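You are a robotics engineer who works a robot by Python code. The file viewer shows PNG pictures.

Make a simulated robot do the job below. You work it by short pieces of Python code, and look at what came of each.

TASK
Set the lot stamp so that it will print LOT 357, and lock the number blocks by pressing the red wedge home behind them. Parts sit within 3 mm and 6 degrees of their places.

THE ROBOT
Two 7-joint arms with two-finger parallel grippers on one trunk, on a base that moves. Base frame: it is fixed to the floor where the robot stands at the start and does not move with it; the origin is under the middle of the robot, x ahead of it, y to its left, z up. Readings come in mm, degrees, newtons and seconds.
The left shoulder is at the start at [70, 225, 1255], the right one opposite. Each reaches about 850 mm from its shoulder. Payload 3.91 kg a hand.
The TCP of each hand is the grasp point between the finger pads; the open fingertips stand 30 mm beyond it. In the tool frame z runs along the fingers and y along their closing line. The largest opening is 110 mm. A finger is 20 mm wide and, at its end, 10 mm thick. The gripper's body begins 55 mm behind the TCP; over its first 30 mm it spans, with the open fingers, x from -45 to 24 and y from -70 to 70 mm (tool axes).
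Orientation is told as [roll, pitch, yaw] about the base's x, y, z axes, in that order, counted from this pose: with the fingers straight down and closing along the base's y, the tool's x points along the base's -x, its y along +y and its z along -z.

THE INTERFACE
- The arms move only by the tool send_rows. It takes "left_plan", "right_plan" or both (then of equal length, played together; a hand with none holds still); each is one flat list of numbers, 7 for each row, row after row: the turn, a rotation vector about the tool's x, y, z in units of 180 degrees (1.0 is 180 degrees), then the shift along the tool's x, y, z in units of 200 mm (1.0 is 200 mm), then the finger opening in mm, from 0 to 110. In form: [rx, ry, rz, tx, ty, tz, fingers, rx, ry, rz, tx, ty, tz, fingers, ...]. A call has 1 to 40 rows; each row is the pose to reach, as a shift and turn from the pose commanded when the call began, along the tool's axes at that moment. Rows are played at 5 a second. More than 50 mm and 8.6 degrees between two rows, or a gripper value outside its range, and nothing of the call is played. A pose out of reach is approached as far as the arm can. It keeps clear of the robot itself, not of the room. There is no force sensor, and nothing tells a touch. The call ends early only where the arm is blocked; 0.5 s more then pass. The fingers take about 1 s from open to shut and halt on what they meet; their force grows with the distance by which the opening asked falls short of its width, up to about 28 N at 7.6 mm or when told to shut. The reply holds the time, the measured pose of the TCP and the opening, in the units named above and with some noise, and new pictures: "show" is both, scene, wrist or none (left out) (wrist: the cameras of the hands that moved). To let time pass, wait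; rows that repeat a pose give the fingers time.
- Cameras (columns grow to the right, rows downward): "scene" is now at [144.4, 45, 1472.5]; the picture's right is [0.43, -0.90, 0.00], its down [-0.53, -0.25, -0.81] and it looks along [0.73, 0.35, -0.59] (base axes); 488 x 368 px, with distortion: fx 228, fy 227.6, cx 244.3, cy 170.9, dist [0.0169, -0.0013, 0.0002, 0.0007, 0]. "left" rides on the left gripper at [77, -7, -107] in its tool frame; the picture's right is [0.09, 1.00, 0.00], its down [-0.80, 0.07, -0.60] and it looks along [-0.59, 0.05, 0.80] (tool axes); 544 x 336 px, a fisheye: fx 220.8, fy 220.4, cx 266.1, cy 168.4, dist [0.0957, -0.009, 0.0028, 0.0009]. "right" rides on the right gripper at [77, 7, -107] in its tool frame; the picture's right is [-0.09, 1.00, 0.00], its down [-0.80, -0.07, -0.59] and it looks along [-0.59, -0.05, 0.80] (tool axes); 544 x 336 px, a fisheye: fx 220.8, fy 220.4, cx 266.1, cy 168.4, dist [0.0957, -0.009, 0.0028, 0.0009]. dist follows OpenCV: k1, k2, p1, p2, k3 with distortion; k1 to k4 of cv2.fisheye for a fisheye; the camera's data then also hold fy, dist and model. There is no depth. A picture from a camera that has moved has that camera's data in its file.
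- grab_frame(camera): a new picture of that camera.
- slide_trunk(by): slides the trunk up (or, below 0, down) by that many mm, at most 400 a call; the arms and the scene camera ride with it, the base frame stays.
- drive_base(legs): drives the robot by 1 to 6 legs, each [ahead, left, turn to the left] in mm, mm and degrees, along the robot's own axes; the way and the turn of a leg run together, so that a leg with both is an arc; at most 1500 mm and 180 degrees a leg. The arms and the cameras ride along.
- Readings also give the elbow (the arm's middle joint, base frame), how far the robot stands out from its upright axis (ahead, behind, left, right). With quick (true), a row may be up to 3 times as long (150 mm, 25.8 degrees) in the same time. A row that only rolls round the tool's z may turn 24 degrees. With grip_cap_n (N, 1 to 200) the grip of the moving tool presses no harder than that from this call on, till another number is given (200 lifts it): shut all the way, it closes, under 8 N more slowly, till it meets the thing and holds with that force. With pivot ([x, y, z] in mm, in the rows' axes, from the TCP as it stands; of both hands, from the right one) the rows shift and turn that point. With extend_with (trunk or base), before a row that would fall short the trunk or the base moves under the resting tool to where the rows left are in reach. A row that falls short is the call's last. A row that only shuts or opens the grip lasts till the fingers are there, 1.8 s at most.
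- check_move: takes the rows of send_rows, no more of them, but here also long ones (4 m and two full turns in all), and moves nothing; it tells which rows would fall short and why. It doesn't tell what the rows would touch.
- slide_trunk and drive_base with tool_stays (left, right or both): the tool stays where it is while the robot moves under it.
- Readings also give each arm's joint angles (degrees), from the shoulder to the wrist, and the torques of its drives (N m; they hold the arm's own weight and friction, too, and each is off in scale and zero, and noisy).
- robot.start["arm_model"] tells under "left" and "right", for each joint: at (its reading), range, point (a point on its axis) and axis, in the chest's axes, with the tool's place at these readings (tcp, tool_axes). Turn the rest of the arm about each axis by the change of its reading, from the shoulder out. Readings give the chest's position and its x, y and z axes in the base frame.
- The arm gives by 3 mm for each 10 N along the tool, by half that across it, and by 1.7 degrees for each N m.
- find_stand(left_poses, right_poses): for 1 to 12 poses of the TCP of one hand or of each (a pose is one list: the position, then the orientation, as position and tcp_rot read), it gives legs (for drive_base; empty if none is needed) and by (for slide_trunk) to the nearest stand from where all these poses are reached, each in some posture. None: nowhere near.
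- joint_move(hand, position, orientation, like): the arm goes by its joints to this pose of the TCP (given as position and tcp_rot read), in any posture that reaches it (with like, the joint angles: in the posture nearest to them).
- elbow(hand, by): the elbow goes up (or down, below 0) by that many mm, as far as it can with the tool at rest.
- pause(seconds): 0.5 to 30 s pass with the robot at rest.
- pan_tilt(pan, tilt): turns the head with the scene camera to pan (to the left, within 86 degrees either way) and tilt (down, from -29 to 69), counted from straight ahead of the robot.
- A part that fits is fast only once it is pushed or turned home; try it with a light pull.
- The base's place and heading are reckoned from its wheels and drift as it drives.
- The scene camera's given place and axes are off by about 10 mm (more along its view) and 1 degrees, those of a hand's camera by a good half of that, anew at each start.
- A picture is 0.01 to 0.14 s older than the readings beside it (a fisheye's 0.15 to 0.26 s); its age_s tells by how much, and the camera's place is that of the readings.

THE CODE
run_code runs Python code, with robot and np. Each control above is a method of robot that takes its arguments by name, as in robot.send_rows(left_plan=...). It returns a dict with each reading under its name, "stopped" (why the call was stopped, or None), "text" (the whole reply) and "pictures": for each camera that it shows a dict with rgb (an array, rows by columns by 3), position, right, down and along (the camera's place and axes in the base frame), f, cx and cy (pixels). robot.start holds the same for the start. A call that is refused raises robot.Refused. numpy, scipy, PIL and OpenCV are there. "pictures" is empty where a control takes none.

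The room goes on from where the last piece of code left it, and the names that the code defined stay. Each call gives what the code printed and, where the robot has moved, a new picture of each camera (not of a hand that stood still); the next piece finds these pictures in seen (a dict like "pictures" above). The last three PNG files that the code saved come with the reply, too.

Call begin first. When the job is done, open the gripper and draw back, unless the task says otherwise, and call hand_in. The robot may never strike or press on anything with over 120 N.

Request:
begin()

```text
The code runs in /workdir/runs/start0.
t: 0.0
left_position: [368.3, 422.0, 1182.2]
left_tcp_rot: [-0.1, 0.1, 0.0]
left_finger_gap: 110.3
left_joint angles: [6.3, 130.5, 2.4, 112.7, -80.9, 40.5, 114.7]
left_joint torques: [5.96, 12.42, 8.53, -3.03, 0.02, 0.04, -0.01]
left_elbow: [68.5, 451.7, 1452.7]
right_position: [373.9, -28.9, 1254.5]
right_tcp_rot: [0.1, 0.1, -0.1]
right_finger_gap: 110.0
right_joint angles: [146.2, 18.0, -103.2, 103.6, -83.6, 52.8, 172.4]
right_joint torques: [10.79, 2.47, 4.63, -5.32, 0.11, 0.02, -0.03]
right_elbow: [233.6, -298.0, 1493.3]
trunk travel left (down, up): [-750.0, 190.0]
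robot x, y, heading: [0.4, 0.2, 0.1]
stands out: [420.0, 265.0, 532.0, 359.0]
chest position: [4.4, 1.6, 1255.6]
chest axes: [[1.0, 0.0, -0.0029], [0.0, 1.0, -0.0015], [0.0029, 0.0015, 1.0]]
head pan, tilt: [25.4, 36.1]
at 0 s; pictures: scene, right, left
```

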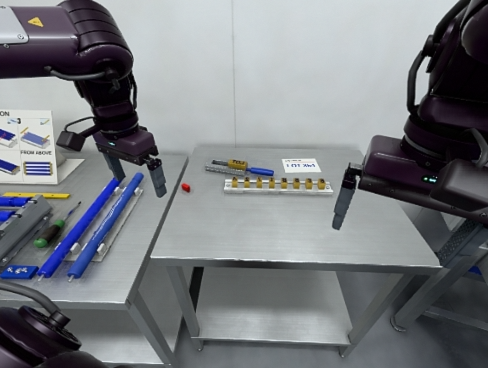

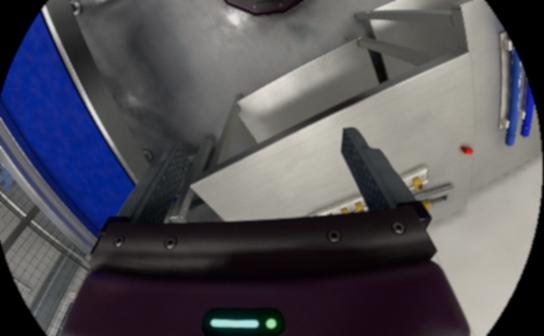

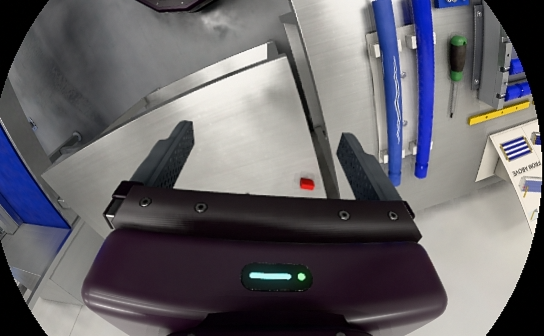

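```python
import numpy as np, cv2
from PIL import Image
s=robot.start
for k,v in s.items():
    if k not in('pictures','text'): print(k,v)
for c,p in s['pictures'].items():
    print(c,{k:v for k,v in p.items() if k!='rgb'})
im=s['pictures']['scene']['rgb']
Image.fromarray(im[140:215,170:350]).resize((1260,525),Image.BICUBIC).save('a.png')
```

```text
stopped None
t 0.0
left_position [368.3, 422.0, 1182.2]
left_tcp_rot [-0.1, 0.1, 0.0]
left_finger_gap 110.3
left_joint angles [6.3, 130.5, 2.4, 112.7, -80.9, 40.5, 114.7]
left_joint torques [5.96, 12.42, 8.53, -3.03, 0.02, 0.04, -0.01]
left_elbow [68.5, 451.7, 1452.7]
right_position [373.9, -28.9, 1254.5]
right_tcp_rot [0.1, 0.1, -0.1]
right_finger_gap 110.0
right_joint angles [146.2, 18.0, -103.2, 103.6, -83.6, 52.8, 172.4]
right_joint torques [10.79, 2.47, 4.63, -5.32, 0.11, 0.02, -0.03]
right_elbow [233.6, -298.0, 1493.3]
trunk travel left (down, up) [-750.0, 190.0]
robot x, y, heading [0.4, 0.2, 0.1]
stands out [420.0, 265.0, 532.0, 359.0]
chest position [4.4, 1.6, 1255.6]
chest axes [[1.0, 0.0, -0.0029], [0.0, 1.0, -0.0015], [0.0029, 0.0015, 1.0]]
head pan, tilt [25.4, 36.1]
arm_model {'left': {'at': [6.27, 130.55, 2.44, 112.67, -80.89, 40.54, 114.65], 'range': [[-66.0, 170.0], [-23.0, 147.0], [-147.0, 147.0], [2.0, 144.0], [-84.0, 84.0], [-115.0, 115.0], [-172.0, 172.0]], 'point': [[66.3, 153.1, 0.6], [66.3, 223.1, 0.7], [59.8, 291.4, 59.0], [64.3, 450.1, 197.8], [338.7, 373.3, 177.6], [359.3, 417.7, 120.8], [359.5, 417.8, 65.8]], 'axis': [[0.0, -1.0, -0.0015], [0.9937, -0.0002, 0.1121], [0.0729, -0.7588, -0.6472], [0.1273, 0.6507, -0.7486], [-0.314, -0.6895, -0.6527], [-0.9088, 0.4172, -0.0035], [-0.0047, -0.0019, 1.0]], 'slides': [False, False, False, False, False, False, False], 'tcp': [360.2, 418.0, -69.2], 'tool_axes':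 [[-1.0, 0.0001, -0.0047], [0.0, 1.0, 0.0019], [0.0047, 0.0019, -1.0]]}, 'right': {'at': [146.2, 18.0, -103.17, 103.55, -83.57, 52.84, 172.38], 'range': [[-66.0, 170.0], [-23.0, 147.0], [-147.0, 147.0], [2.0, 144.0], [-84.0, 84.0], [-115.0, 115.0], [-172.0, 172.0]], 'point': [[66.3, -156.9, 0.1], [66.3, -226.9, 0.0], [113.7, -254.9, 71.3], [231.5, -301.5, 240.0], [306.9, -25.9, 237.9], [366.3, -33.9, 192.8], [366.5, -33.7, 137.8]], 'axis': [[0.0, -1.0, -0.0015], [0.8326, 0.0009, -0.5539], [0.5268, -0.3102, 0.7914], [-0.7717, 0.2157, 0.5983], [0.5956, -0.0846, 0.7988], [0.1351, 0.9908, 0.0042], [0.0037, 0.0037, -1.0]], 'slides': [False, False, False, False, False, False, False], 'tcp': [367.0, -33.1, 2.8], 'tool_axes': [[-1.0, 0.0025, -0.0037], [0.0025, 1.0, 0.0037], [0.0037, 0.0037, -1.0]]}}
scene {'position': array([ 144.4,   45. , 1472.5]), 'right': array([ 4.289e-01, -9.033e-01,  1.000e-04]), 'down': array([-0.5341, -0.2537, -0.8064]), 'along': array([ 0.7285,  0.3458, -0.5913]), 'f': 228.0, 'cx': 244.3, 'cy': 170.9, 'fy': 227.6, 'dist': array([ 0.0169, -0.0013,  0.0002,  0.0007,  0.    ]), 'model': 'radial', 'age_s': 0.022}
right {'position': array([ 297.8,  -23. , 1361.6]), 'right': array([0.0906, 0.9959, 0.    ]), 'down': array([ 0.8029, -0.0732,  0.5916]), 'along': array([ 0.5892, -0.0536, -0.8062]), 'f': 220.8, 'cx': 266.1, 'cy': 168.4, 'fy': 220.4, 'dist': array([ 0.0957, -0.009 ,  0.0028,  0.0009]), 'model': 'fisheye', 'age_s': 0.213}
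left {'position': array([ 290.7,  415.2, 1287.7]), 'right': array([-8.740e-02,  9.961e-01, -8.000e-04]), 'down': array([0.8021, 0.0709, 0.593 ]), 'along': array([ 0.5907,  0.0512, -0.8053]), 'f': 220.8, 'cx': 266.1, 'cy': 168.4, 'fy': 220.4, 'dist': array([ 0.0957, -0.009 ,  0.0028,  0.0009]), 'model': 'fisheye', 'age_s': 0.232}
at 0 s; pictures: a.png
```

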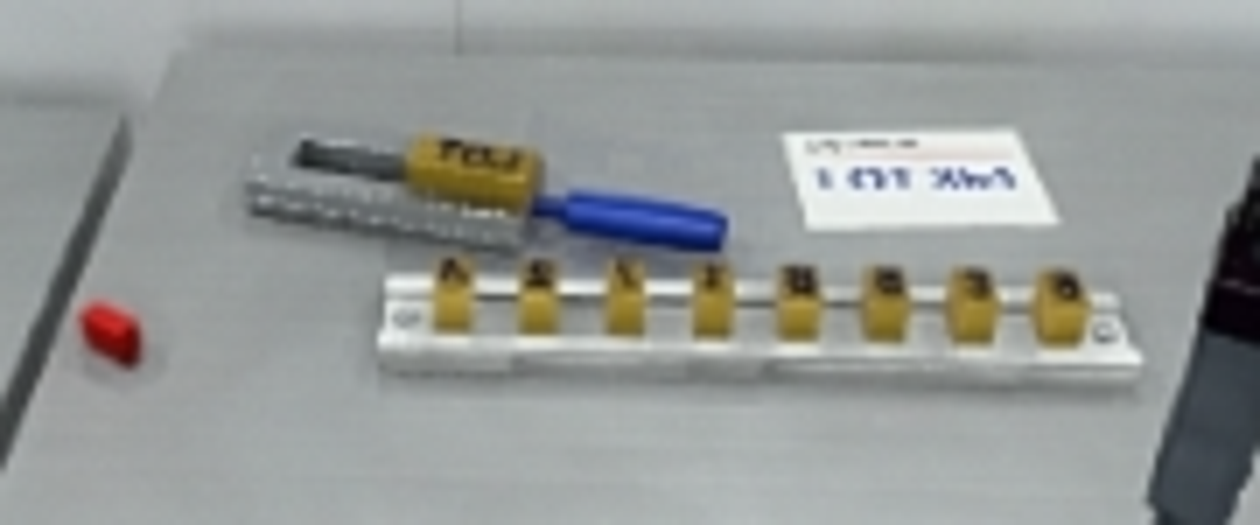

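```python
from scipy.spatial.transform import Rotation as Rot
R0=np.diag([-1.,1,-1])
def rpy2R(r): return Rot.from_euler('xyz',r,degrees=True).as_matrix()@R0
def R2rpy(R): return Rot.from_matrix(R@R0.T).as_euler('xyz',degrees=True)
def Km(p): return np.array([[p['f'],0,p['cx']],[0,p.get('fy',p['f']),p['cy']],[0,0,1.]])
def camR(p): return np.array([p['right'],p['down'],p['along']]).T
def ray(p,uv):
    uv=np.array(uv,float).reshape(-1,1,2)
    if p['model']=='fisheye': n=cv2.fisheye.undistortPoints(uv,Km(p),np.array(p['dist'],float).reshape(4,1))
    else: n=cv2.undistortPoints(uv,Km(p),np.array(p['dist'],float))
    n=n.reshape(-1,2); d=np.c_[n,np.ones(len(n))]@camR(p).T
    d/=np.linalg.norm(d,axis=1)[:,None]
    return d[0] if len(d)==1 else d
def proj(p,X):
    X=np.array(X,float).reshape(-1,3); c=(X-p['position'])@camR(p)
    if p['model']=='fisheye':
        r=np.hypot(c[:,0],c[:,1])+1e-12; th=np.arctan2(r,c[:,2]); k=p['dist']
        td=th*(1+k[0]*th**2+k[1]*th**4+k[2]*th**6+k[3]*th**8)
        u=np.c_[p['f']*td*c[:,0]/r+p['cx'],p['fy']*td*c[:,1]/r+p['cy']]
    else:
        u=cv2.projectPoints(c.reshape(-1,1,3),np.zeros(3),np.zeros(3),Km(p),np.array(p['dist'],float))[0].reshape(-1,2)
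    return u[0] if len(u)==1 else u
def onz(p,uv,z):
    d=ray(p,uv); o=np.array(p['position'])
    if d.ndim==1: return o+d*(z-o[2])/d[2]
    return o+d*((z-o[2])/d[:,2])[:,None]
def tri(obs):
    A=np.zeros((3,3));b=np.zeros(3)
    for p,uv in obs:
        d=ray(p,uv);M=np.eye(3)-np.outer(d,d);A+=M;b+=M@p['position']
    X=np.linalg.solve(A,b)
    return X,[np.round(proj(p,X)-uv,1) for p,uv in obs]
np.set_printoptions(precision=2,suppress=True,linewidth=150)
P=s['pictures']
print(tri([(P['scene'],(186,187.5)),(P['left'],(307,183.5)),(P['right'],(467,150))]))
print(tri([(P['scene'],(441,267)),(P['right'],(191,185))]))
print(tri([(P['scene'],(151,257)),(P['left'],(288,56)),(P['right'],(470,52))]))
for z in (850,880,900):
  print(z,onz(P['scene'],[(186,187.5),(441,267),(151,257),(196,148),(206,168),(245,172),(273,173),(224,188),(332,191),(301,165)],z))
```

```text
(array([611.63, 526.06, 921.31]), [array([-5.9,  3.3]), array([-4. ,  6.3]), array([-2.4,  1.6])])
(array([ 620.84, -239.47,  965.36]), [array([-1.9, -0.6]), array([-1.4,  0.1])])
(array([348.34, 445.47, 907.95]), [array([-7.9,  4.1]), array([-6.4,  4.9]), array([-1.1,  3.8])])
850 [[ 699.78  579.46  850.  ]
 [ 729.44 -308.82  850.  ]
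 [ 389.69  475.15  850.  ]
 [ 987.93  731.39  850.  ]
 [ 855.    581.48  850.  ]
 [ 905.    402.48  850.  ]
 [ 952.82  283.94  850.  ]
 [ 765.28  433.81  850.  ]
 [ 939.56   23.58  850.  ]
 [1070.77  184.79  850.  ]]
880 [[ 673.02  553.7   880.  ]
 [ 701.24 -291.77  880.  ]
 [ 377.86  454.42  880.  ]
 [ 947.28  698.31  880.  ]
 [ 820.75  555.63  880.  ]
 [ 868.34  385.25  880.  ]
 [ 913.86  272.43  880.  ]
 [ 735.36  415.07  880.  ]
 [ 901.24   24.61  880.  ]
 [1026.13  178.05  880.  ]]
900 [[ 655.17  536.53  900.  ]
 [ 682.45 -280.4   900.  ]
 [ 369.98  440.6   900.  ]
 [ 920.18  676.26  900.  ]
 [ 797.92  538.39  900.  ]
 [ 843.9   373.77  900.  ]
 [ 887.88  264.75  900.  ]
 [ 715.41  402.58  900.  ]
 [ 875.69   25.3   900.  ]
 [ 996.37  173.56  900.  ]]
at 0 s; pictures: none, as the robot has not moved
```

```python
def save(p,name,box=None,k=3):
    im=p['rgb']
    if box: im=im[box[1]:box[3],box[0]:box[2]]
    Image.fromarray(im).resize((int(im.shape[1]*k),int(im.shape[0]*k)),Image.BICUBIC).save(name)
r=robot.pan_tilt(pan=23,tilt=69)
Pd=r['pictures']['scene']
save(Pd,'a.png',k=2)
print({k:v for k,v in Pd.items() if k!='rgb'})
print(robot.find_stand(left_poses=[[820,450,920,0,0,23],[700,400,920,0,0,23]]))
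```

```text
{'position': array([ 110.7,   26.3, 1425.4]), 'right': array([ 0.39, -0.92,  0.  ]), 'down': array([-0.86, -0.37, -0.36]), 'along': array([ 0.33,  0.14, -0.93]), 'f': 228.0, 'cx': 244.3, 'cy': 170.9, 'fy': 227.6, 'dist': array([ 0.02, -0.  ,  0.  ,  0.  ,  0.  ]), 'model': 'radial', 'age_s': 0.041}
{'stopped': None, 'text': 'legs: [[225.0, 75.0, 0.0], [0.0, 0.0, -15.0]]\nby: 0.0', 'legs': [[225.0, 75.0, 0.0], [0.0, 0.0, -15.0]], 'by': 0.0, 'pictures': {}}
at 1 s; pictures: scene, a.png
```

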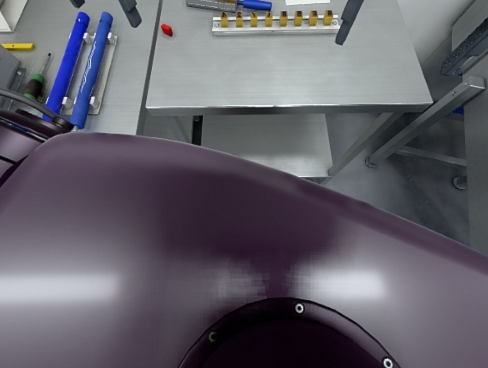

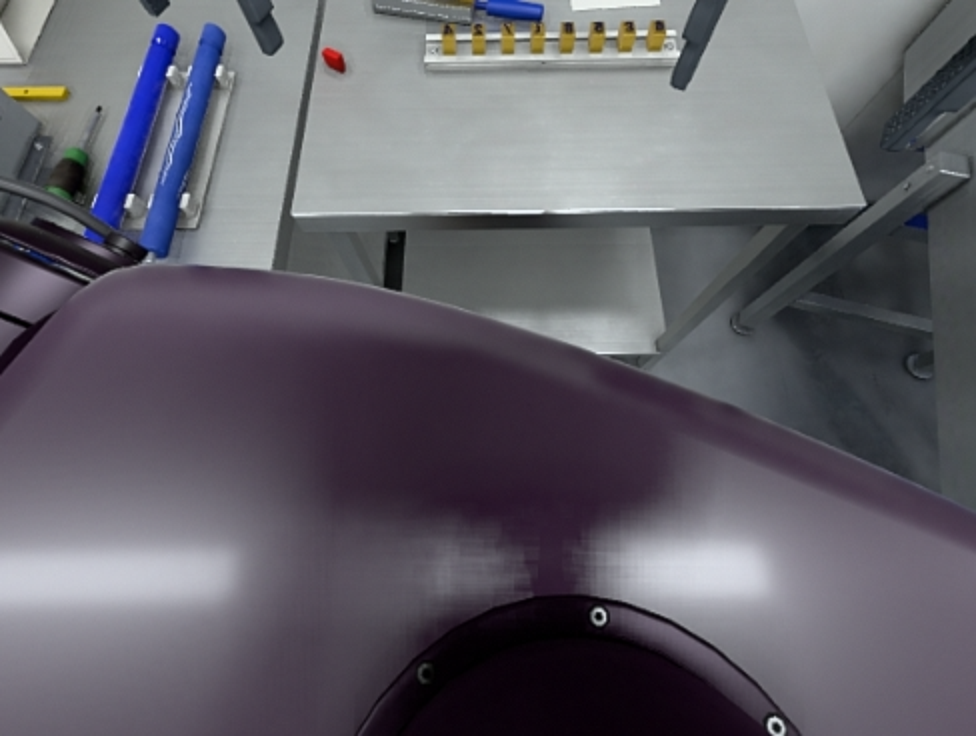

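```python
n=np.array([np.cos(np.radians(23.4)),np.sin(np.radians(23.4)),0]);t=np.array([-n[1],n[0],0])
for z in (880,920):
    X=onz(P['scene'],[(129,302),(0,290),(151,257),(441,267),(170,366)],z); print(z,X, X@n, X@t)
print(onz(P['left'],[(190,12),(160,10),(215,3)],250), onz(P['right'],[(262,15),(235,8),(300,4)],250))
X=onz(P['scene'],[(199,350),(343,357),(195,338),(352,345)],0);print(X,X@n,X@t)
print(tri([(P['scene'],(186,187.5)),(P['left'],(307,183.5)),(P['right'],(467,150)),(Pd,(167,30))]))
```

```text
880 [[ 261.84  413.53  880.  ]
 [ 146.34  732.28  880.  ]
 [ 377.86  454.42  880.  ]
 [ 701.24 -291.77  880.  ]
 [ 208.75  241.44  880.  ]] [404.53 425.13 527.26 527.69 287.47] [ 275.53  613.94  266.98 -546.27  138.67]
920 [[ 253.91  388.65  920.  ]
 [ 146.21  685.88  920.  ]
 [ 362.1   426.78  920.  ]
 [ 663.65 -269.04  920.  ]
 [ 204.41  228.17  920.  ]] [387.38 406.58 501.82 502.22 278.21] [ 255.84  571.41  247.87 -510.48  128.23]
[[253.95  85.42 250.  ]
 [239.59 -52.81 250.  ]
 [216.31 194.05 250.  ]] [[ 256.92  -37.64  250.  ]
 [ 211.61 -154.44  250.  ]
 [ 219.37  135.59  250.  ]]
[[ 419.85  439.05    0.  ]
 [ 714.71 -244.21    0.  ]
 [ 454.42  489.02    0.  ]
 [ 788.88 -281.7     0.  ]] [559.69 558.94 611.26 612.12] [ 236.2  -507.97  268.33 -571.83]
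(array([615.81, 521.21, 920.51]), [array([-4.1,  3.2]), array([-6.5,  7.3]), array([-4.3,  2.8]), array([-6.1,  0.7])])
at 1 s; pictures: none, as the robot has not moved
```

```python
r=robot.drive_base(legs=[[0,0,23.4],[0,-70,0],[150,0,0]])
print(r['text'])
r=robot.pan_tilt(pan=5,tilt=42)
P2=r['pictures']['scene']; save(P2,'a.png',k=2)
```

```text
t: 5.4
left_position: [340.0, 524.9, 1181.4]
left_tcp_rot: [-0.1, 0.3, 22.8]
left_finger_gap: 110.3
left_joint angles: [6.2, 130.6, 2.5, 112.6, -80.9, 40.6, 114.6]
left_joint torques: [6.16, 11.84, 8.0, -2.91, -0.11, -0.1, -0.08]
left_elbow: [51.1, 440.0, 1453.2]
right_position: [522.3, 111.7, 1255.2]
right_tcp_rot: [0.0, 0.2, 22.6]
right_finger_gap: 110.0
right_joint angles: [146.2, 18.0, -103.2, 103.6, -83.7, 52.9, 172.3]
right_joint torques: [10.86, 3.24, 4.85, -4.92, 0.02, 0.16, 0.03]
right_elbow: [497.9, -190.7, 1493.9]
trunk travel left (down, up): [-750.0, 190.0]
robot x, y, heading: [162.6, -4.8, 22.9]
stands out: [422.0, 265.0, 532.0, 360.0]
chest position: [168.2, -4.1, 1254.2]
chest axes: [[0.9221, 0.3869, -0.0037], [-0.3869, 0.9221, -0.0013], [0.0029, 0.0027, 1.0]]
head pan, tilt: [23.1, 68.7]
at 7 s; pictures: scene, right, left, a.png
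```

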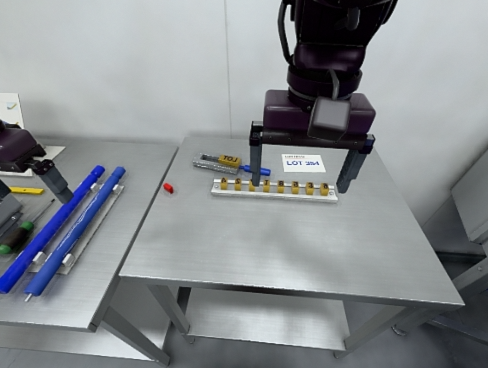

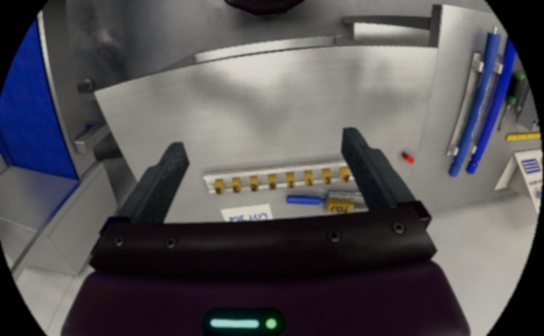

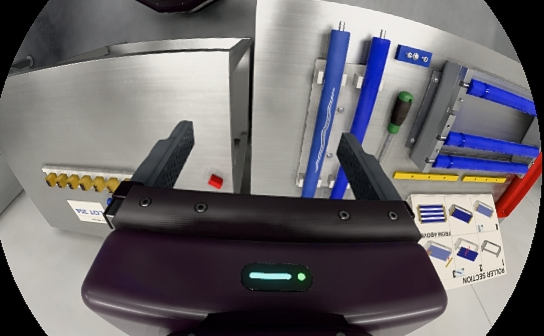

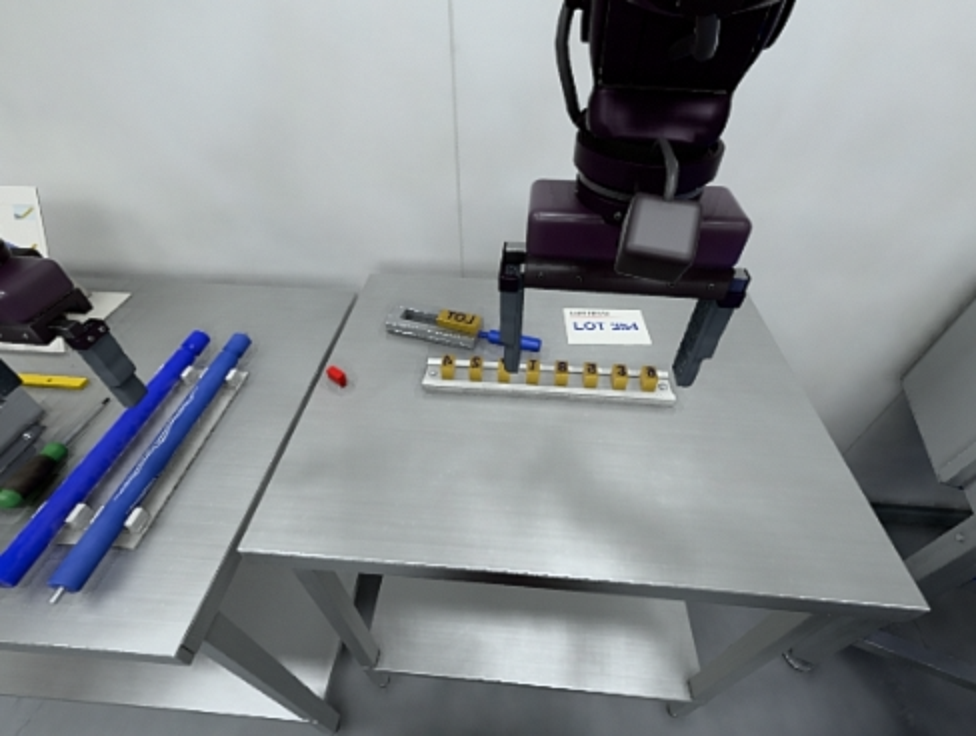

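```python
def W(a,b,z): return n*a+t*b+np.array([0,0,z])
def NT(X):
    X=np.array(X); return np.stack([X@n,X@t,X[...,2]],-1)
Q=dict(seen)
for nm,o in dict(wedge=[(P['scene'],(186,187.5)),(P2,(168.5,188.5)),(Q['right'],(408,157.5)),(Q['left'],(216,181.5))],
   cL=[(P['scene'],(151,257)),(P2,(119.5,275)),(Q['right'],(436,47)),(Q['left'],(232,50))],
   cR=[(P['scene'],(441,267)),(P2,(464,304)),(Q['right'],(96,92))],
   cNb=[(P['scene'],(129,302)),(P2,(88,328))],
   shelfL=[(P['scene'],(199,338)),(P2,(188,334))],shelfR=[(P['scene'],(349,344)),(P2,(346,350))],
   hend=[(P['scene'],(273,173)),(P2,(270,172.5)),(Q['right'],(286,200))]).items():
    X,e=tri(o);print(nm,NT(X),e)
    X,e=tri(o[:2]);print('   ',NT(X),e)
```

```text
wedge [781.16 237.53 914.23] [array([-4.2,  2.9]), array([-4.5,  2.4]), array([-5.8,  2.9]), array([-6. ,  5.8])]
    [778.74 218.56 930.29] [array([0.1, 0.1]), array([-0.1, -0.1])]
cL [501.86 268.86 899.32] [array([-5.8,  4.2]), array([-6.8,  5.4]), array([-3.2,  5.6]), array([-10.6,   7. ])]
    [514.36 257.55 900.75] [array([-0.1, -0.1]), array([0.1, 0.1])]
cR [ 512.   -522.43  903.69] [array([-0.9,  0.2]), array([-2.2,  1.1]), array([-2.3,  1.5])]
    [ 517.66 -533.37  896.07] [array([ 0.5, -0. ]), array([-0.7, -0. ])]
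cNb [410.11 283.34 871.58] [array([-1.1, -0.9]), array([1.3, 1. ])]
    [410.11 283.34 871.58] [array([-1.1, -0.9]), array([1.3, 1. ])]
shelfL [554.83 216.06 185.98] [array([-0.5, -0.3]), array([0.5, 0.4])]
    [554.83 216.06 185.98] [array([-0.5, -0.3]), array([0.5, 0.4])]
shelfR [ 553.84 -488.84  194.81] [array([0.7, 0.1]), array([-0.7, -0.2])]
    [ 553.84 -488.84  194.81] [array([0.7, 0.1]), array([-0.7, -0.2])]
hend [814.56 -94.91 984.99] [array([-0.4, -1.5]), array([-2.1,  1.1]), array([-3.3, -0.5])]
    [ 885.09 -105.79  925.78] [array([0.1, 0. ]), array([-0.1, -0.1])]
at 7 s; pictures: none, as the robot has not moved
```

```python
ST={}
def upd(r):
    for h in('left','right'):
        if h+'_position' in r:
            ST[h]=dict(p=np.array(r[h+'_position'],float),R=rpy2R(r[h+'_tcp_rot']),gap=r[h+'_finger_gap'],q=r.get(h+'_joint angles'),tau=r.get(h+'_joint torques'),g=ST.get(h,{}).get('g',110))
    ST['r']=r
    return r
def rep(h):
    a=ST[h];print(h,'ntz',NT(a['p']),'rpy',R2rpy(a['R']),'gap',a['gap'],'q',a['q'],'stop',ST['r'].get('stopped'))
def Ry(yaw,pitch=0,roll=0): return rpy2R([roll,pitch,23.4+yaw])
def mkrows(h,wps,step=35,astep=7,p0=None,R0_=None):
    p0=ST[h]['p'] if p0 is None else p0; Rs=ST[h]['R'] if R0_ is None else R0_
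    rows=[];pp,RR=p0,Rs;g=ST[h]['g']
    for w in wps:
        p,R,g1=w
        if p is None:p=pp
        if R is None:R=RR
        if g1 is None:g1=g
        rv=Rot.from_matrix(RR.T@R).as_rotvec()
        k=int(max(1,np.ceil(np.linalg.norm(p-pp)/step),np.ceil(np.degrees(np.linalg.norm(rv))/astep)))
        for i in range(1,k+1):
            pi=pp+(p-pp)*i/k;Ri=RR@Rot.from_rotvec(rv*i/k).as_matrix()
            rows.append(list(Rot.from_matrix(Rs.T@Ri).as_rotvec()/np.pi)+list(Rs.T@(pi-p0)/200)+[g1])
        pp,RR,g=p,R,g1
    return rows,g
def go(h,p=None,R=None,g=None,step=35,astep=7,wps=None,show='none',quiet=False,**kw):
    rows,g=mkrows(h,wps or [(p,R,g)],step,astep)
    assert len(rows)<=40,len(rows)
    r=robot.send_rows(**{h+'_plan':[float(x) for row in rows for x in row]},show=show,**kw)
    upd(r);ST[h]['g']=g
    if not quiet or r['stopped']: rep(h)
    return r
def chk(h,p,R):
    rows,g=mkrows(h,[(p,R,None)],100,20)
    print(robot.check_move(**{h+'_plan':[float(x) for row in rows for x in row]})['text'])
r=upd(robot.drive_base(legs=[[95,0,0]]));print(r['text'])
rep('left');rep('right')
chk('right',W(620,-380,1180),Ry(0))
chk('left',W(800,30,1100),Ry(0))
chk('left',W(910,30,940),Ry(0))
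```

```text
t: 8.6
left_position: [426.8, 562.2, 1181.3]
left_tcp_rot: [-0.1, 0.3, 22.8]
left_finger_gap: 110.3
left_joint angles: [6.3, 130.6, 2.4, 112.6, -80.9, 40.6, 114.6]
left_joint torques: [6.21, 11.95, 8.05, -2.9, -0.09, -0.11, -0.04]
left_elbow: [139.8, 474.4, 1454.7]
right_position: [608.3, 148.1, 1254.9]
right_tcp_rot: [0.0, 0.2, 22.6]
right_finger_gap: 110.0
right_joint angles: [146.2, 18.0, -103.1, 103.6, -83.7, 52.9, 172.3]
right_joint torques: [10.89, 3.11, 4.9, -4.89, 0.0, 0.13, 0.02]
right_elbow: [582.9, -154.6, 1496.1]
trunk travel left (down, up): [-750.0, 190.0]
robot x, y, heading: [251.0, 33.9, 22.8]
stands out: [421.0, 265.0, 532.0, 359.0]
chest position: [254.2, 32.5, 1254.9]
chest axes: [[0.9221, 0.3869, -0.0037], [-0.3869, 0.9221, -0.0016], [0.0028, 0.0029, 1.0]]
head pan, tilt: [5.1, 42.0]
left ntz [ 614.97  346.46 1181.3 ] rpy [-0.1  0.3 22.8] gap 110.3 q [6.3, 130.6, 2.4, 112.6, -80.9, 40.6, 114.6] stop None
right ntz [ 617.09 -105.67 1254.9 ] rpy [ 0.   0.2 22.6] gap 110.0 q [146.2, 18.0, -103.1, 103.6, -83.7, 52.9, 172.3] stop None
every row is in reach
left hand would fall short: row 4 (row 4: joint 2, 5 at its end (1 is at the shoulder); short by 90.0 mm and 0.0 degrees; another posture of the arm reaches the last pose; with extend_with the robot looks for a place from which the rows are in reach)
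left hand would fall short: row 4, 5 (row 4: joint 1, 2 at its end (1 is at the shoulder); short by 85.0 mm and 0.0 degrees; another posture of the arm reaches the last pose; with extend_with the robot looks for a place from which the rows are in reach)
at 9 s; pictures: scene, right, left
```

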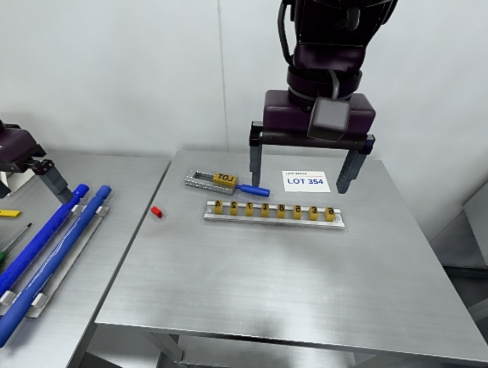

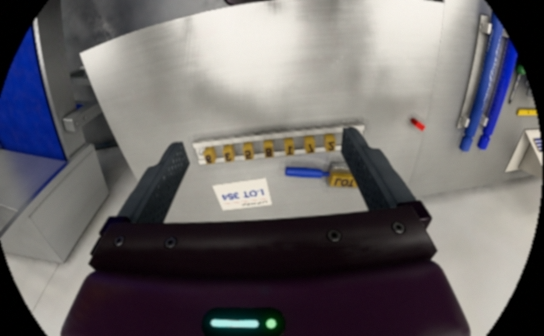

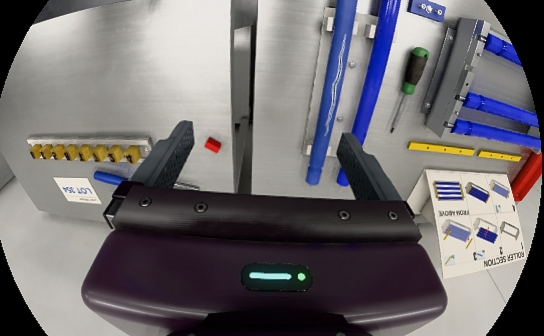

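```python
P3=dict(seen)
go('right',W(600,-380,1200),Ry(0))
from scipy.optimize import least_squares
AM=s['arm_model']
def fk(h,q,full=False):
    m=AM[h];R=np.eye(3);T=np.zeros(3);pts=[]
    for i in range(7):
        a=np.array(m['axis'][i]);p=np.array(m['point'][i]);pts.append(R@p+T)
        Ri=Rot.from_rotvec(a/np.linalg.norm(a)*np.radians(q[i]-m['at'][i])).as_matrix()
        T=T+R@(p-Ri@p);R=R@Ri
    C=np.array(ST['r']['chest axes']).T;c=np.array(ST['r']['chest position'])
    pos=C@(R@np.array(m['tcp'])+T)+c;Rt=C@R@np.array(m['tool_axes']).T
    if full:return pos,Rt,np.array(pts)@C.T+c
    return pos,Rt
for h in('left','right'):
    p,R=fk(h,ST[h]['q']);print(p-ST[h]['p'],R2rpy(R))
def ik(h,p,R,q0,w=0.05):
    rg=np.array(AM[h]['range']);mid=rg.mean(1);hw=(rg[:,1]-rg[:,0])/2
    def f(q):
        pp,RR=fk(h,q);return np.r_[pp-p,np.degrees(Rot.from_matrix(RR.T@R).as_rotvec())*3,w*20*((q-mid)/hw)**3]
    o=least_squares(f,np.clip(q0,rg[:,0]+1,rg[:,1]-1),bounds=(rg[:,0],rg[:,1]))
    return o.x,np.linalg.norm(o.fun[:6])
rng=np.random.default_rng(0)
rg=np.array(AM['left']['range'])
for tgt in [W(800,30,1100),W(900,30,940)]:
  for i in range(8):
    q,e=ik('left',tgt,Ry(0),rng.uniform(rg[:,0],rg[:,1]))
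    print(q,round(e,1),NT(fk('left',q,True)[2][3]))
```

```text
right ntz [ 602.65 -340.22 1206.7 ] rpy [ 0.   0.2 23.1] gap 110.0 q [169.4, 49.2, -139.7, 123.2, -84.6, 46.5, 143.8] stop None
[-1.05 -4.35  2.92] [-0.01 -0.16 22.7 ]
[-2.76 -3.58  1.17] [ 0.03  0.13 23.23]
[ 124.21   14.62 -125.76   78.89  -71.17   37.23  150.58] 0.0 [ 565.6   207.5  1410.88]
[ 91.67 -23.   147.    10.25 -84.   115.   113.72] 84.8 [ 594.57   40.09 1246.28]
[ 124.56  -23.    147.     61.83   80.71   47.73 -111.89] 30.4 [ 554.25   40.44 1400.08]
[-66.   147.    74.95  90.79 -77.14  18.7  149.77] 37.9 [ 558.21  294.69 1356.91]
[ 102.79    4.29 -147.     32.24   84.    115.    -82.28] 65.4 [ 611.33  158.61 1305.04]
[ -45.58  147.     49.87  107.43  -48.73   21.81 -172.  ] 92.8 [ 511.37  298.52 1427.75]
[ 140.85    6.34 -147.     94.02  -35.46   41.82 -172.  ] 45.6 [ 517.19  170.26 1476.53]
[ 140.85    6.34 -147.     94.02  -35.46   41.82 -172.  ] 45.6 [ 517.19  170.26 1476.53]
[  55.99   -7.45    4.44   40.48  -50.75 -100.08   54.63] 0.0 [ 572.52  110.34 1105.  ]
[  91.9   -15.24  135.75   24.92   69.02   41.05 -106.22] 0.0 [ 607.69   81.77 1250.28]
[  93.78   -5.63 -137.62   29.6   -65.1    42.66  134.05] 0.0 [ 612.05  104.21 1259.84]
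[170.   147.   147.   122.68  21.26 -50.7   28.12] 247.0 [288.53 305.03 998.53]
[-66.   147.    44.93  90.14 -34.38  13.61 152.41] 105.7 [ 559.34  299.02 1347.55]
[111.86 -23.   147.    76.96  46.27   9.91 172.  ] 153.9 [ 580.29   40.19 1343.68]
[  78.04   -0.71 -147.      2.     84.    115.    -93.8 ] 88.4 [ 604.68  132.55 1176.45]
[  91.9   -15.24  135.75   24.92   69.02   41.05 -106.22] 0.0 [ 607.69   81.76 1250.29]
at 11 s; pictures: scene, right
```

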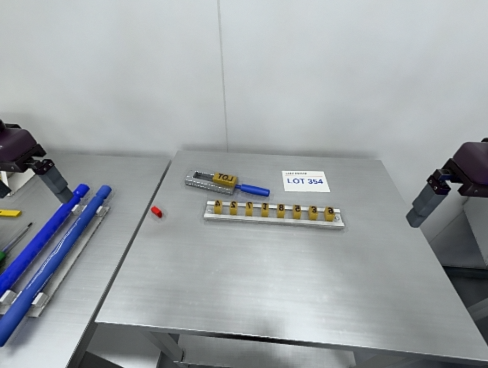

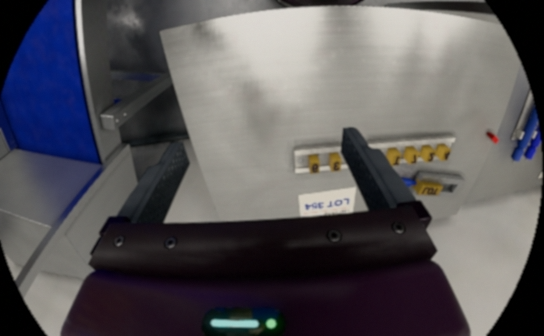

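```python
P4=dict(seen)
save(P4['scene'],'a.png',(140,155,360,240),6)
def margin(h,q):
    rg=np.array(AM[h]['range']);return np.minimum(q-rg[:,0],rg[:,1]-q)
def sols(h,p,R,N=25):
    out=[];rg=np.array(AM[h]['range'])
    for i in range(N):
        q,e=ik(h,p,R,rng.uniform(rg[:,0],rg[:,1]))
        if e<1 and not any(np.abs(q-o).max()<8 for o in out): out.append(q)
    for q in out: print('  ',q.round(0),'marg',margin(h,q).min().round(0),'elbow',NT(fk(h,q,True)[2][3]).round(0))
    return out
for yaw in (0,-90,90,180):
  for tgt in [W(800,-100,940),W(900,30,940)]:
    print(yaw,NT(tgt));sols('left',tgt,Ry(yaw),14)
```

```text
0 [ 800. -100.  940.]
   [  37.  -13.  -31.   70.   26. -110.    8.] marg 5.0 elbow [ 503.   69. 1035.]
   [  96.   -4. -114.   56.  -73.   18.  152.] marg 11.0 elbow [ 612.  108. 1276.]
0 [900.  30. 940.]
   [  94.   -6. -138.   30.  -65.   43.  134.] marg 9.0 elbow [ 612.  104. 1260.]
   [  92.  -15.  136.   25.   69.   41. -106.] marg 8.0 elbow [ 608.   82. 1250.]
-90 [ 800. -100.  940.]
   [  37.  -14.  -30.   70.   24. -110.  -80.] marg 5.0 elbow [ 502.   68. 1034.]
   [  99.   -5. -121.   59.  -67.   24.   67.] marg 17.0 elbow [ 609.  103. 1293.]
-90 [900.  30. 940.]
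   [ 96. -17. 144.  35.  59.  45. 153.] marg 3.0 elbow [ 604.   71. 1271.]
   [  95.   -5. -140.   33.  -62.   44.   47.] marg 7.0 elbow [ 612.  107. 1266.]
   [  56.   -7.    4.   40.  -52. -100.  -35.] marg 15.0 elbow [ 573.  111. 1106.]
90 [ 800. -100.  940.]
   [  38.  -13.  -32.   69.   31. -110.   95.] marg 5.0 elbow [ 506.   70. 1037.]
   [ 100.   -6. -123.   59.  -65.   26. -112.] marg 17.0 elbow [ 609.  101. 1298.]
90 [900.  30. 940.]
   [  96.   -5. -142.   35.  -59.   45. -129.] marg 5.0 elbow [ 612.  110. 1273.]
   [  50.   -9.  -13.   50.   25. -102.   81.] marg 13.0 elbow [ 555.   99. 1081.]
   [ 92. -16. 136.  26.  68.  41. -17.] marg 7.0 elbow [ 607.   80. 1252.]
180 [ 800. -100.  940.]
   [  44.  -12.  -41.   62.   58. -114.  164.] marg 1.0 elbow [ 526.   72. 1056.]
   [  99.   -5. -121.   59.  -66.   24.  -23.] marg 18.0 elbow [ 609.  103. 1294.]
   [  34.  -18.  -15.   71.  -17. -110. -140.] marg 5.0 elbow [ 490.   50. 1032.]
180 [900.  30. 940.]
   [  61.   -6.    3.   32.  -63.  -96. -113.] marg 17.0 elbow [ 586.  119. 1128.]
   [  95.   -5. -140.   33.  -62.   44.  -42.] marg 7.0 elbow [ 612.  107. 1266.]
   [ 92. -16. 137.  26.  68.  42.  73.] marg 7.0 elbow [ 607.   80. 1253.]
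   [ 58. -12. -16.  36.  57. -99. 142.] marg 11.0 elbow [ 572.   79. 1116.]
at 11 s; pictures: a.png
```

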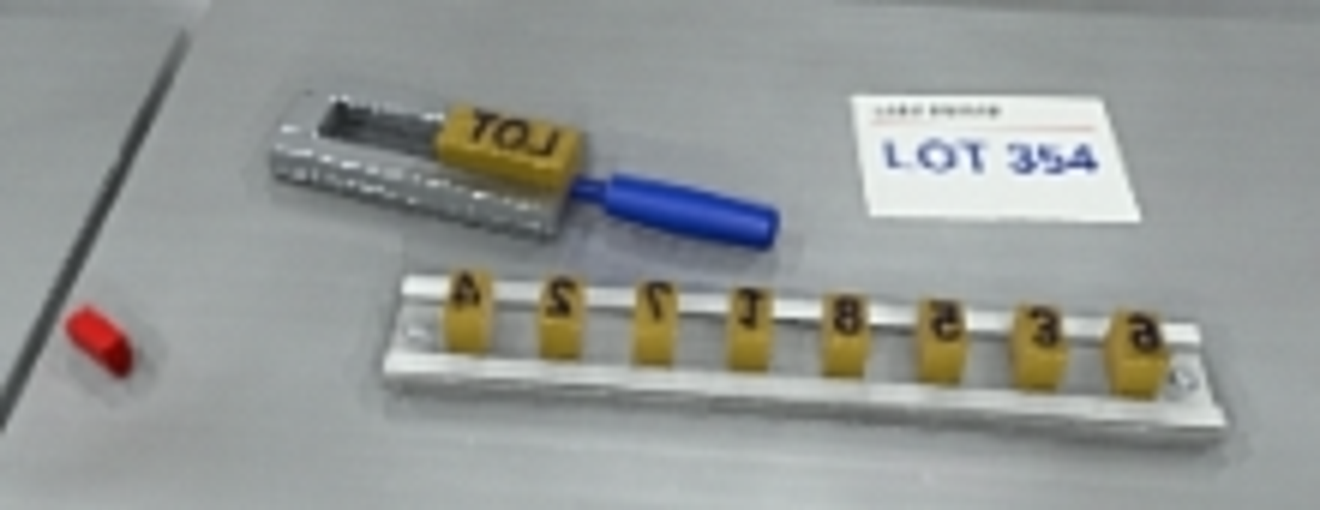

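```python
r=upd(robot.pan_tilt(pan=-55,tilt=50));Pr=r['pictures']['scene'];save(Pr,'a.png',k=2)
print(NT(onz(Pd,[(370,163),(458,182)],0)))
print(NT(onz(P4['scene'],[(218,203),(233,204),(249,204),(265,205),(281,207),(297,208),(313,209),(330,210),(194,173),(214,177),(236,180)],935)))
```

```text
[[  714.68  -872.1      0.  ]
 [  577.44 -1407.74     0.  ]]
[[ 823.27   47.97  935.  ]
 [ 822.95    3.01  935.  ]
 [ 826.68  -44.29  935.  ]
 [ 826.63  -91.62  935.  ]
 [ 822.84 -138.36  935.  ]
 [ 822.85 -184.62  935.  ]
 [ 822.88 -230.44  935.  ]
 [ 823.17 -278.65  935.  ]
 [ 947.45  150.94  935.  ]
 [ 933.25   79.6   935.  ]
 [ 924.77    4.78  935.  ]]
at 12 s; pictures: scene, a.png
```

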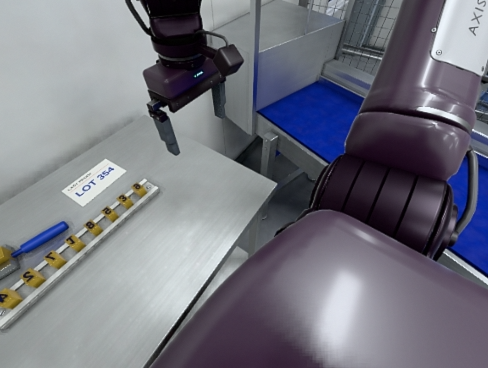

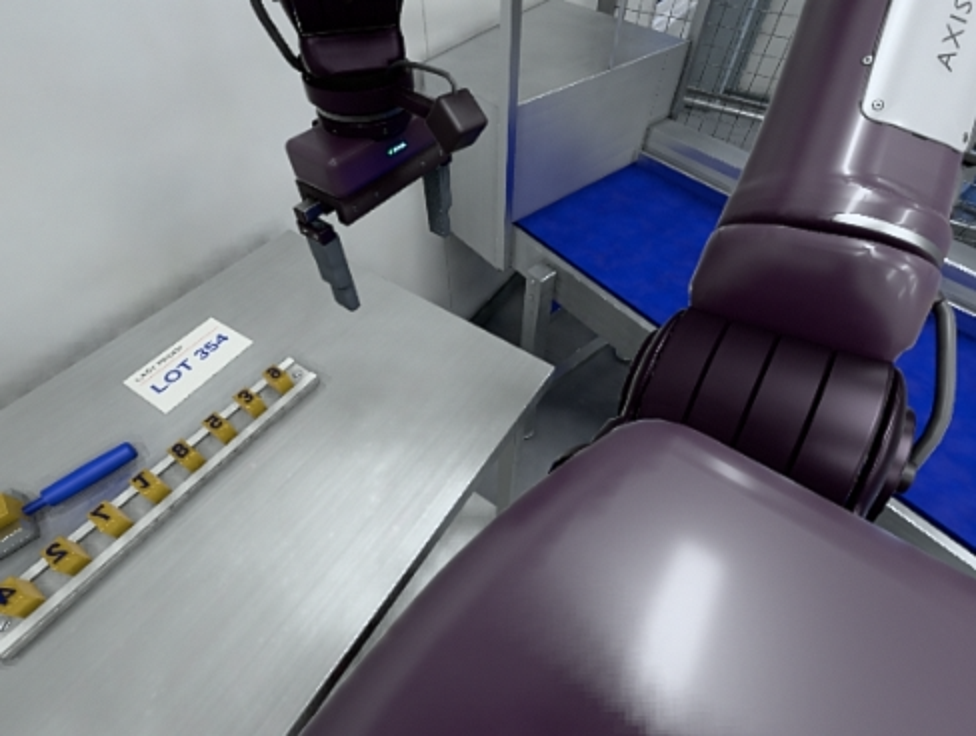

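```python
for z in (750,850):print(NT(onz(Pr,[(257,113),(325,163),(447,250),(487,275),(270,135)],z)))
print(NT(onz(Pr,[(277,185),(160,362)],900)))
print(NT(tri([(Pr,(270,135)),(Pd,(475,82))])[0]))
print(NT(tri([(Pr,(277,185)),(P2,(464,304)),(P['scene'],(441,267))])[0]))
for uv in [((330,210),(138,188)),((218,203),(4,297))]:
    X,e=tri([(P4['scene'],uv[0]),(Pr,uv[1])]);print(NT(X),e)
X,e=tri([(P4['scene'],(330,210)),(P2,(325,185.5)),(P['scene'],(322,180.5))]);print(NT(X),e)
X,e=tri([(P4['scene'],(218,203)),(P2,(223.5,179.5)),(P['scene'],(234.5,178.5))]);print(NT(X),e)
X,e=tri([(P4['scene'],(225.5,177)),(P2,(230.5,159)),(P['scene'],(238.5,162))]);print(NT(X),e)
print(ST['r']['stands out'])
```

```text
[[ 837.9  -979.37  750.  ]
 [ 425.11 -849.51  750.  ]
 [ -16.67 -717.36  750.  ]
 [-115.33 -698.81  750.  ]
 [ 698.84 -871.63  750.  ]]
[[ 767.57 -859.89  850.  ]
 [ 413.79 -748.59  850.  ]
 [  35.15 -635.33  850.  ]
 [ -49.41 -619.43  850.  ]
 [ 648.39 -767.54  850.  ]]
[[ 492.57 -532.99  900.  ]
 [ 473.58  -58.61  900.  ]]
[ 675.46 -814.96  797.59]
[ 488.25 -493.42  946.35]
[ 888.24 -311.76  841.13] [array([-0.9,  2.7]), array([-1.4, -2.5])]
[874.45  65.86 858.68] [array([-1. ,  2.6]), array([-1.8, -3.5])]
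[ 807.15 -272.76  954.54] [array([0.8, 0.1]), array([ 0., -0.]), array([-0.6,  0. ])]
[805.35  43.07 957.  ] [array([ 0.1, -0. ]), array([0.1, 0.1]), array([-0.1, -0.1])]
[909.37  34.53 959.27] [array([0.5, 0.4]), array([-0.2, -0.4]), array([-0.2,  0. ])]
[417.0, 265.0, 530.0, 522.0]
at 12 s; pictures: none, as the robot has not moved
```

```python
r=upd(robot.drive_base(legs=[[0,-110,0],[15,0,0]]));print(r['stopped'],r['robot x, y, heading'])
upd(robot.pan_tilt(pan=15,tilt=45))
q,e=ik('left',W(800,60,1120),Ry(0),[110,10,-125,70,-70,35,140]);print(q,e)
r=upd(robot.joint_move(hand='left',position=list(W(800,60,1120)),orientation=[0,0,23.4],like=list(q)))
rep('left')
```

```text
None [305.0, -62.7, 22.6]
[ 132.32   31.96 -133.82   86.53  -74.22   35.9   136.52] 0.005579274618057546
left ntz [ 799.37   60.51 1119.7 ] rpy [-0.2  0.  23.3] gap 110.3 q [132.2, 33.2, -132.0, 87.6, -75.8, 34.9, 136.5] stop None
at 22 s; pictures: scene, right, left
```

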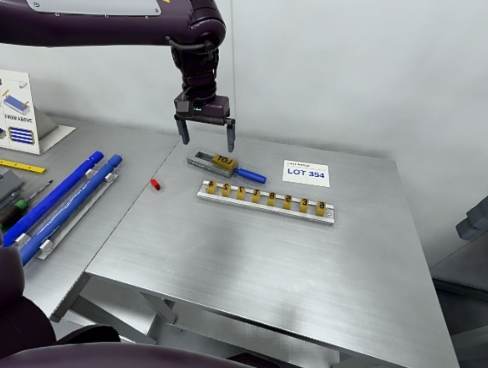

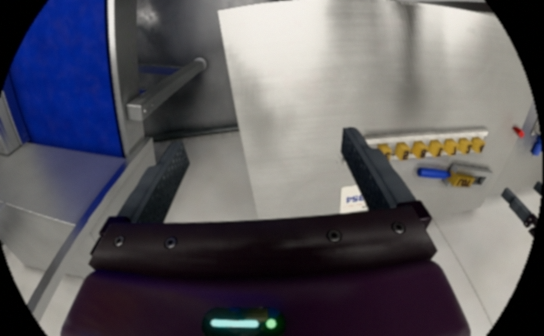

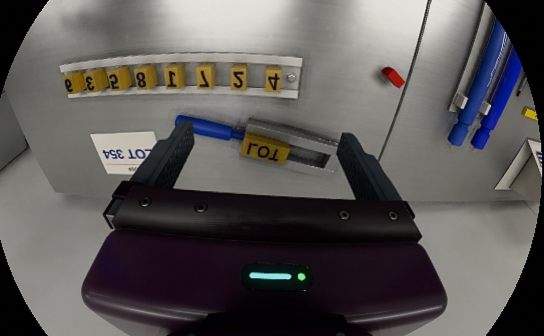

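```python
V={}
def snap(name,h='left',wait=True):
    if wait: upd(robot.pause(seconds=0.5))
    r=robot.grab_frame(camera=h)
    p=r['pictures'][h]; p=dict(p); p['tp']=ST[h]['p'].copy();p['tR']=ST[h]['R'].copy();p['h']=h
    V[name]=p;return p
p=snap('v0');print(robot.grab_frame(camera='left').keys())
print({k:(np.array(v).tolist()) for k,v in p.items() if k!='rgb'})
go('left',W(860,70,1030),Ry(0));snap('v1')
save(V['v1'],'a.png',(130,20,420,200),4)
```

```text
dict_keys(['stopped', 'text', 'taken', 'pictures'])
{'position': [641.8, 336.2, 1226.7], 'right': [-0.4753, 0.8798, -0.0041], 'down': [0.7082, 0.3854, 0.5916], 'along': [0.5221, 0.2782, -0.8062], 'f': 220.8, 'cx': 266.1, 'cy': 168.4, 'fy': 220.4, 'dist': [0.0957, -0.009, 0.0028, 0.0009], 'model': 'fisheye', 'age_s': 0.228, 'tp': [709.8, 373.2, 1119.8], 'tR': [[-0.9184463813430871, -0.3955430927644038, 0.0013807114683067959], [-0.39554550256296495, 0.9184407858534308, -0.0032059761608423626], [0.0, -0.0034906514152237317, -0.9999939076577903]], 'h': 'left'}
left ntz [ 859.09   70.08 1030.1 ] rpy [ 0.  -0.1 23.4] gap 110.3 q [116.5, 27.2, -133.3, 71.4, -68.0, 31.5, 132.1] stop None
at 25 s; pictures: scene, left, a.png
```

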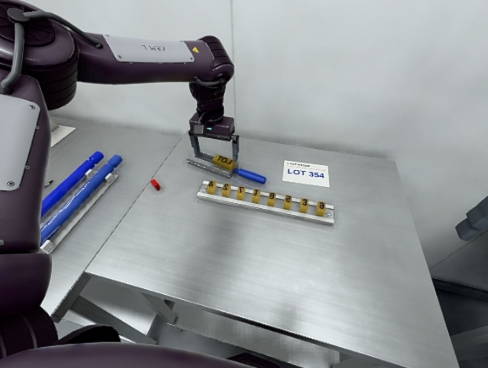

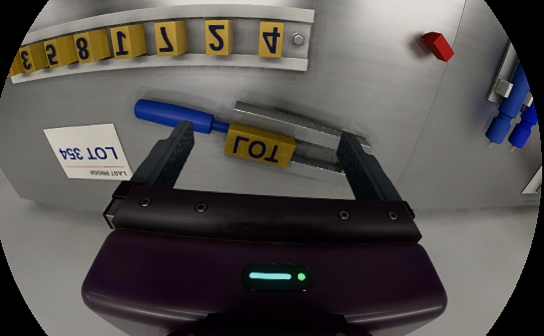

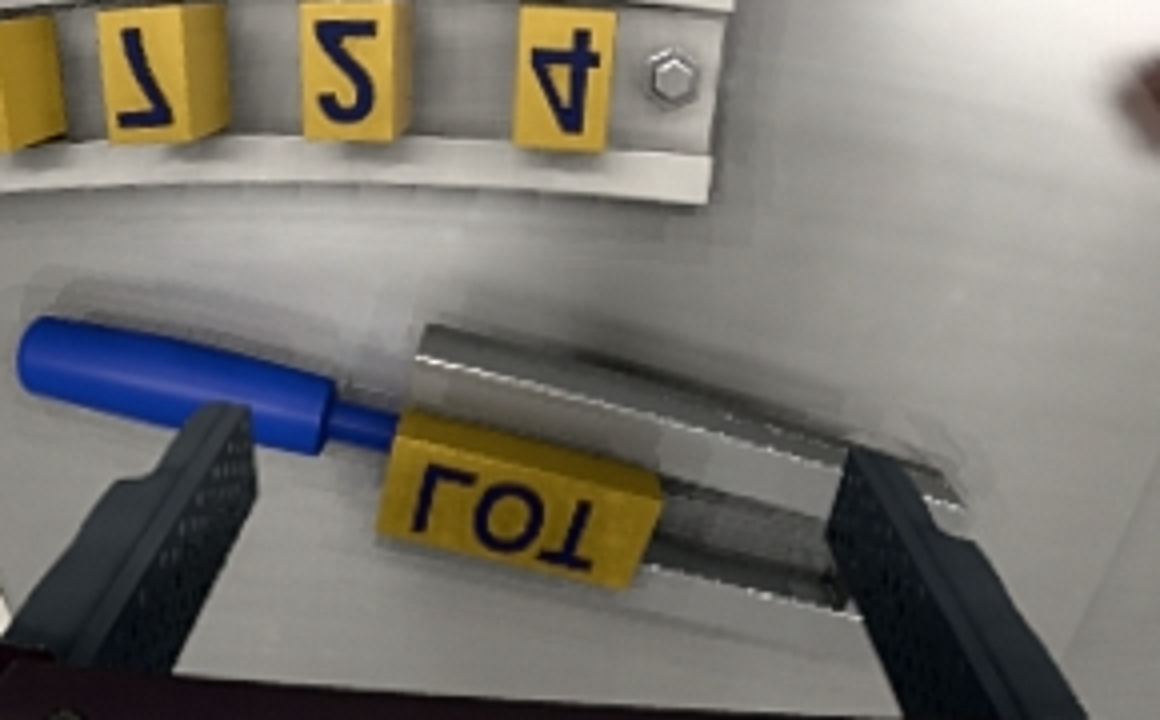

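```python
go('left',W(900,100,1020),Ry(-10));snap('v2')
go('left',W(900,60,1010),Ry(-100));snap('v3')
go('left',W(810,180,1010),Ry(-90));snap('v4')
save(V['v2'],'a.png',(150,20,420,200),4)
save(V['v3'],'b.png',(150,0,420,200),4)
save(V['v4'],'c.png',(100,0,420,200),4)
```

```text
left ntz [ 898.86  100.05 1018.9 ] rpy [ 0.2  0.3 13.2] gap 110.3 q [110.6, 20.7, -137.8, 53.4, -68.1, 38.7, 112.7] stop None
left ntz [ 901.71   59.04 1009.4 ] rpy [  0.1  -0.2 -76.5] gap 110.3 q [108.6, 18.1, -134.4, 54.2, -67.5, 36.3, 27.5] stop None
left ntz [ 808.65  181.15 1010.2 ] rpy [  0.3   0.1 -67. ] gap 110.3 q [117.9, 47.1, -132.3, 80.5, -71.8, 21.6, 30.3] stop None
at 33 s; pictures: scene, left, a.png, b.png, c.png
```

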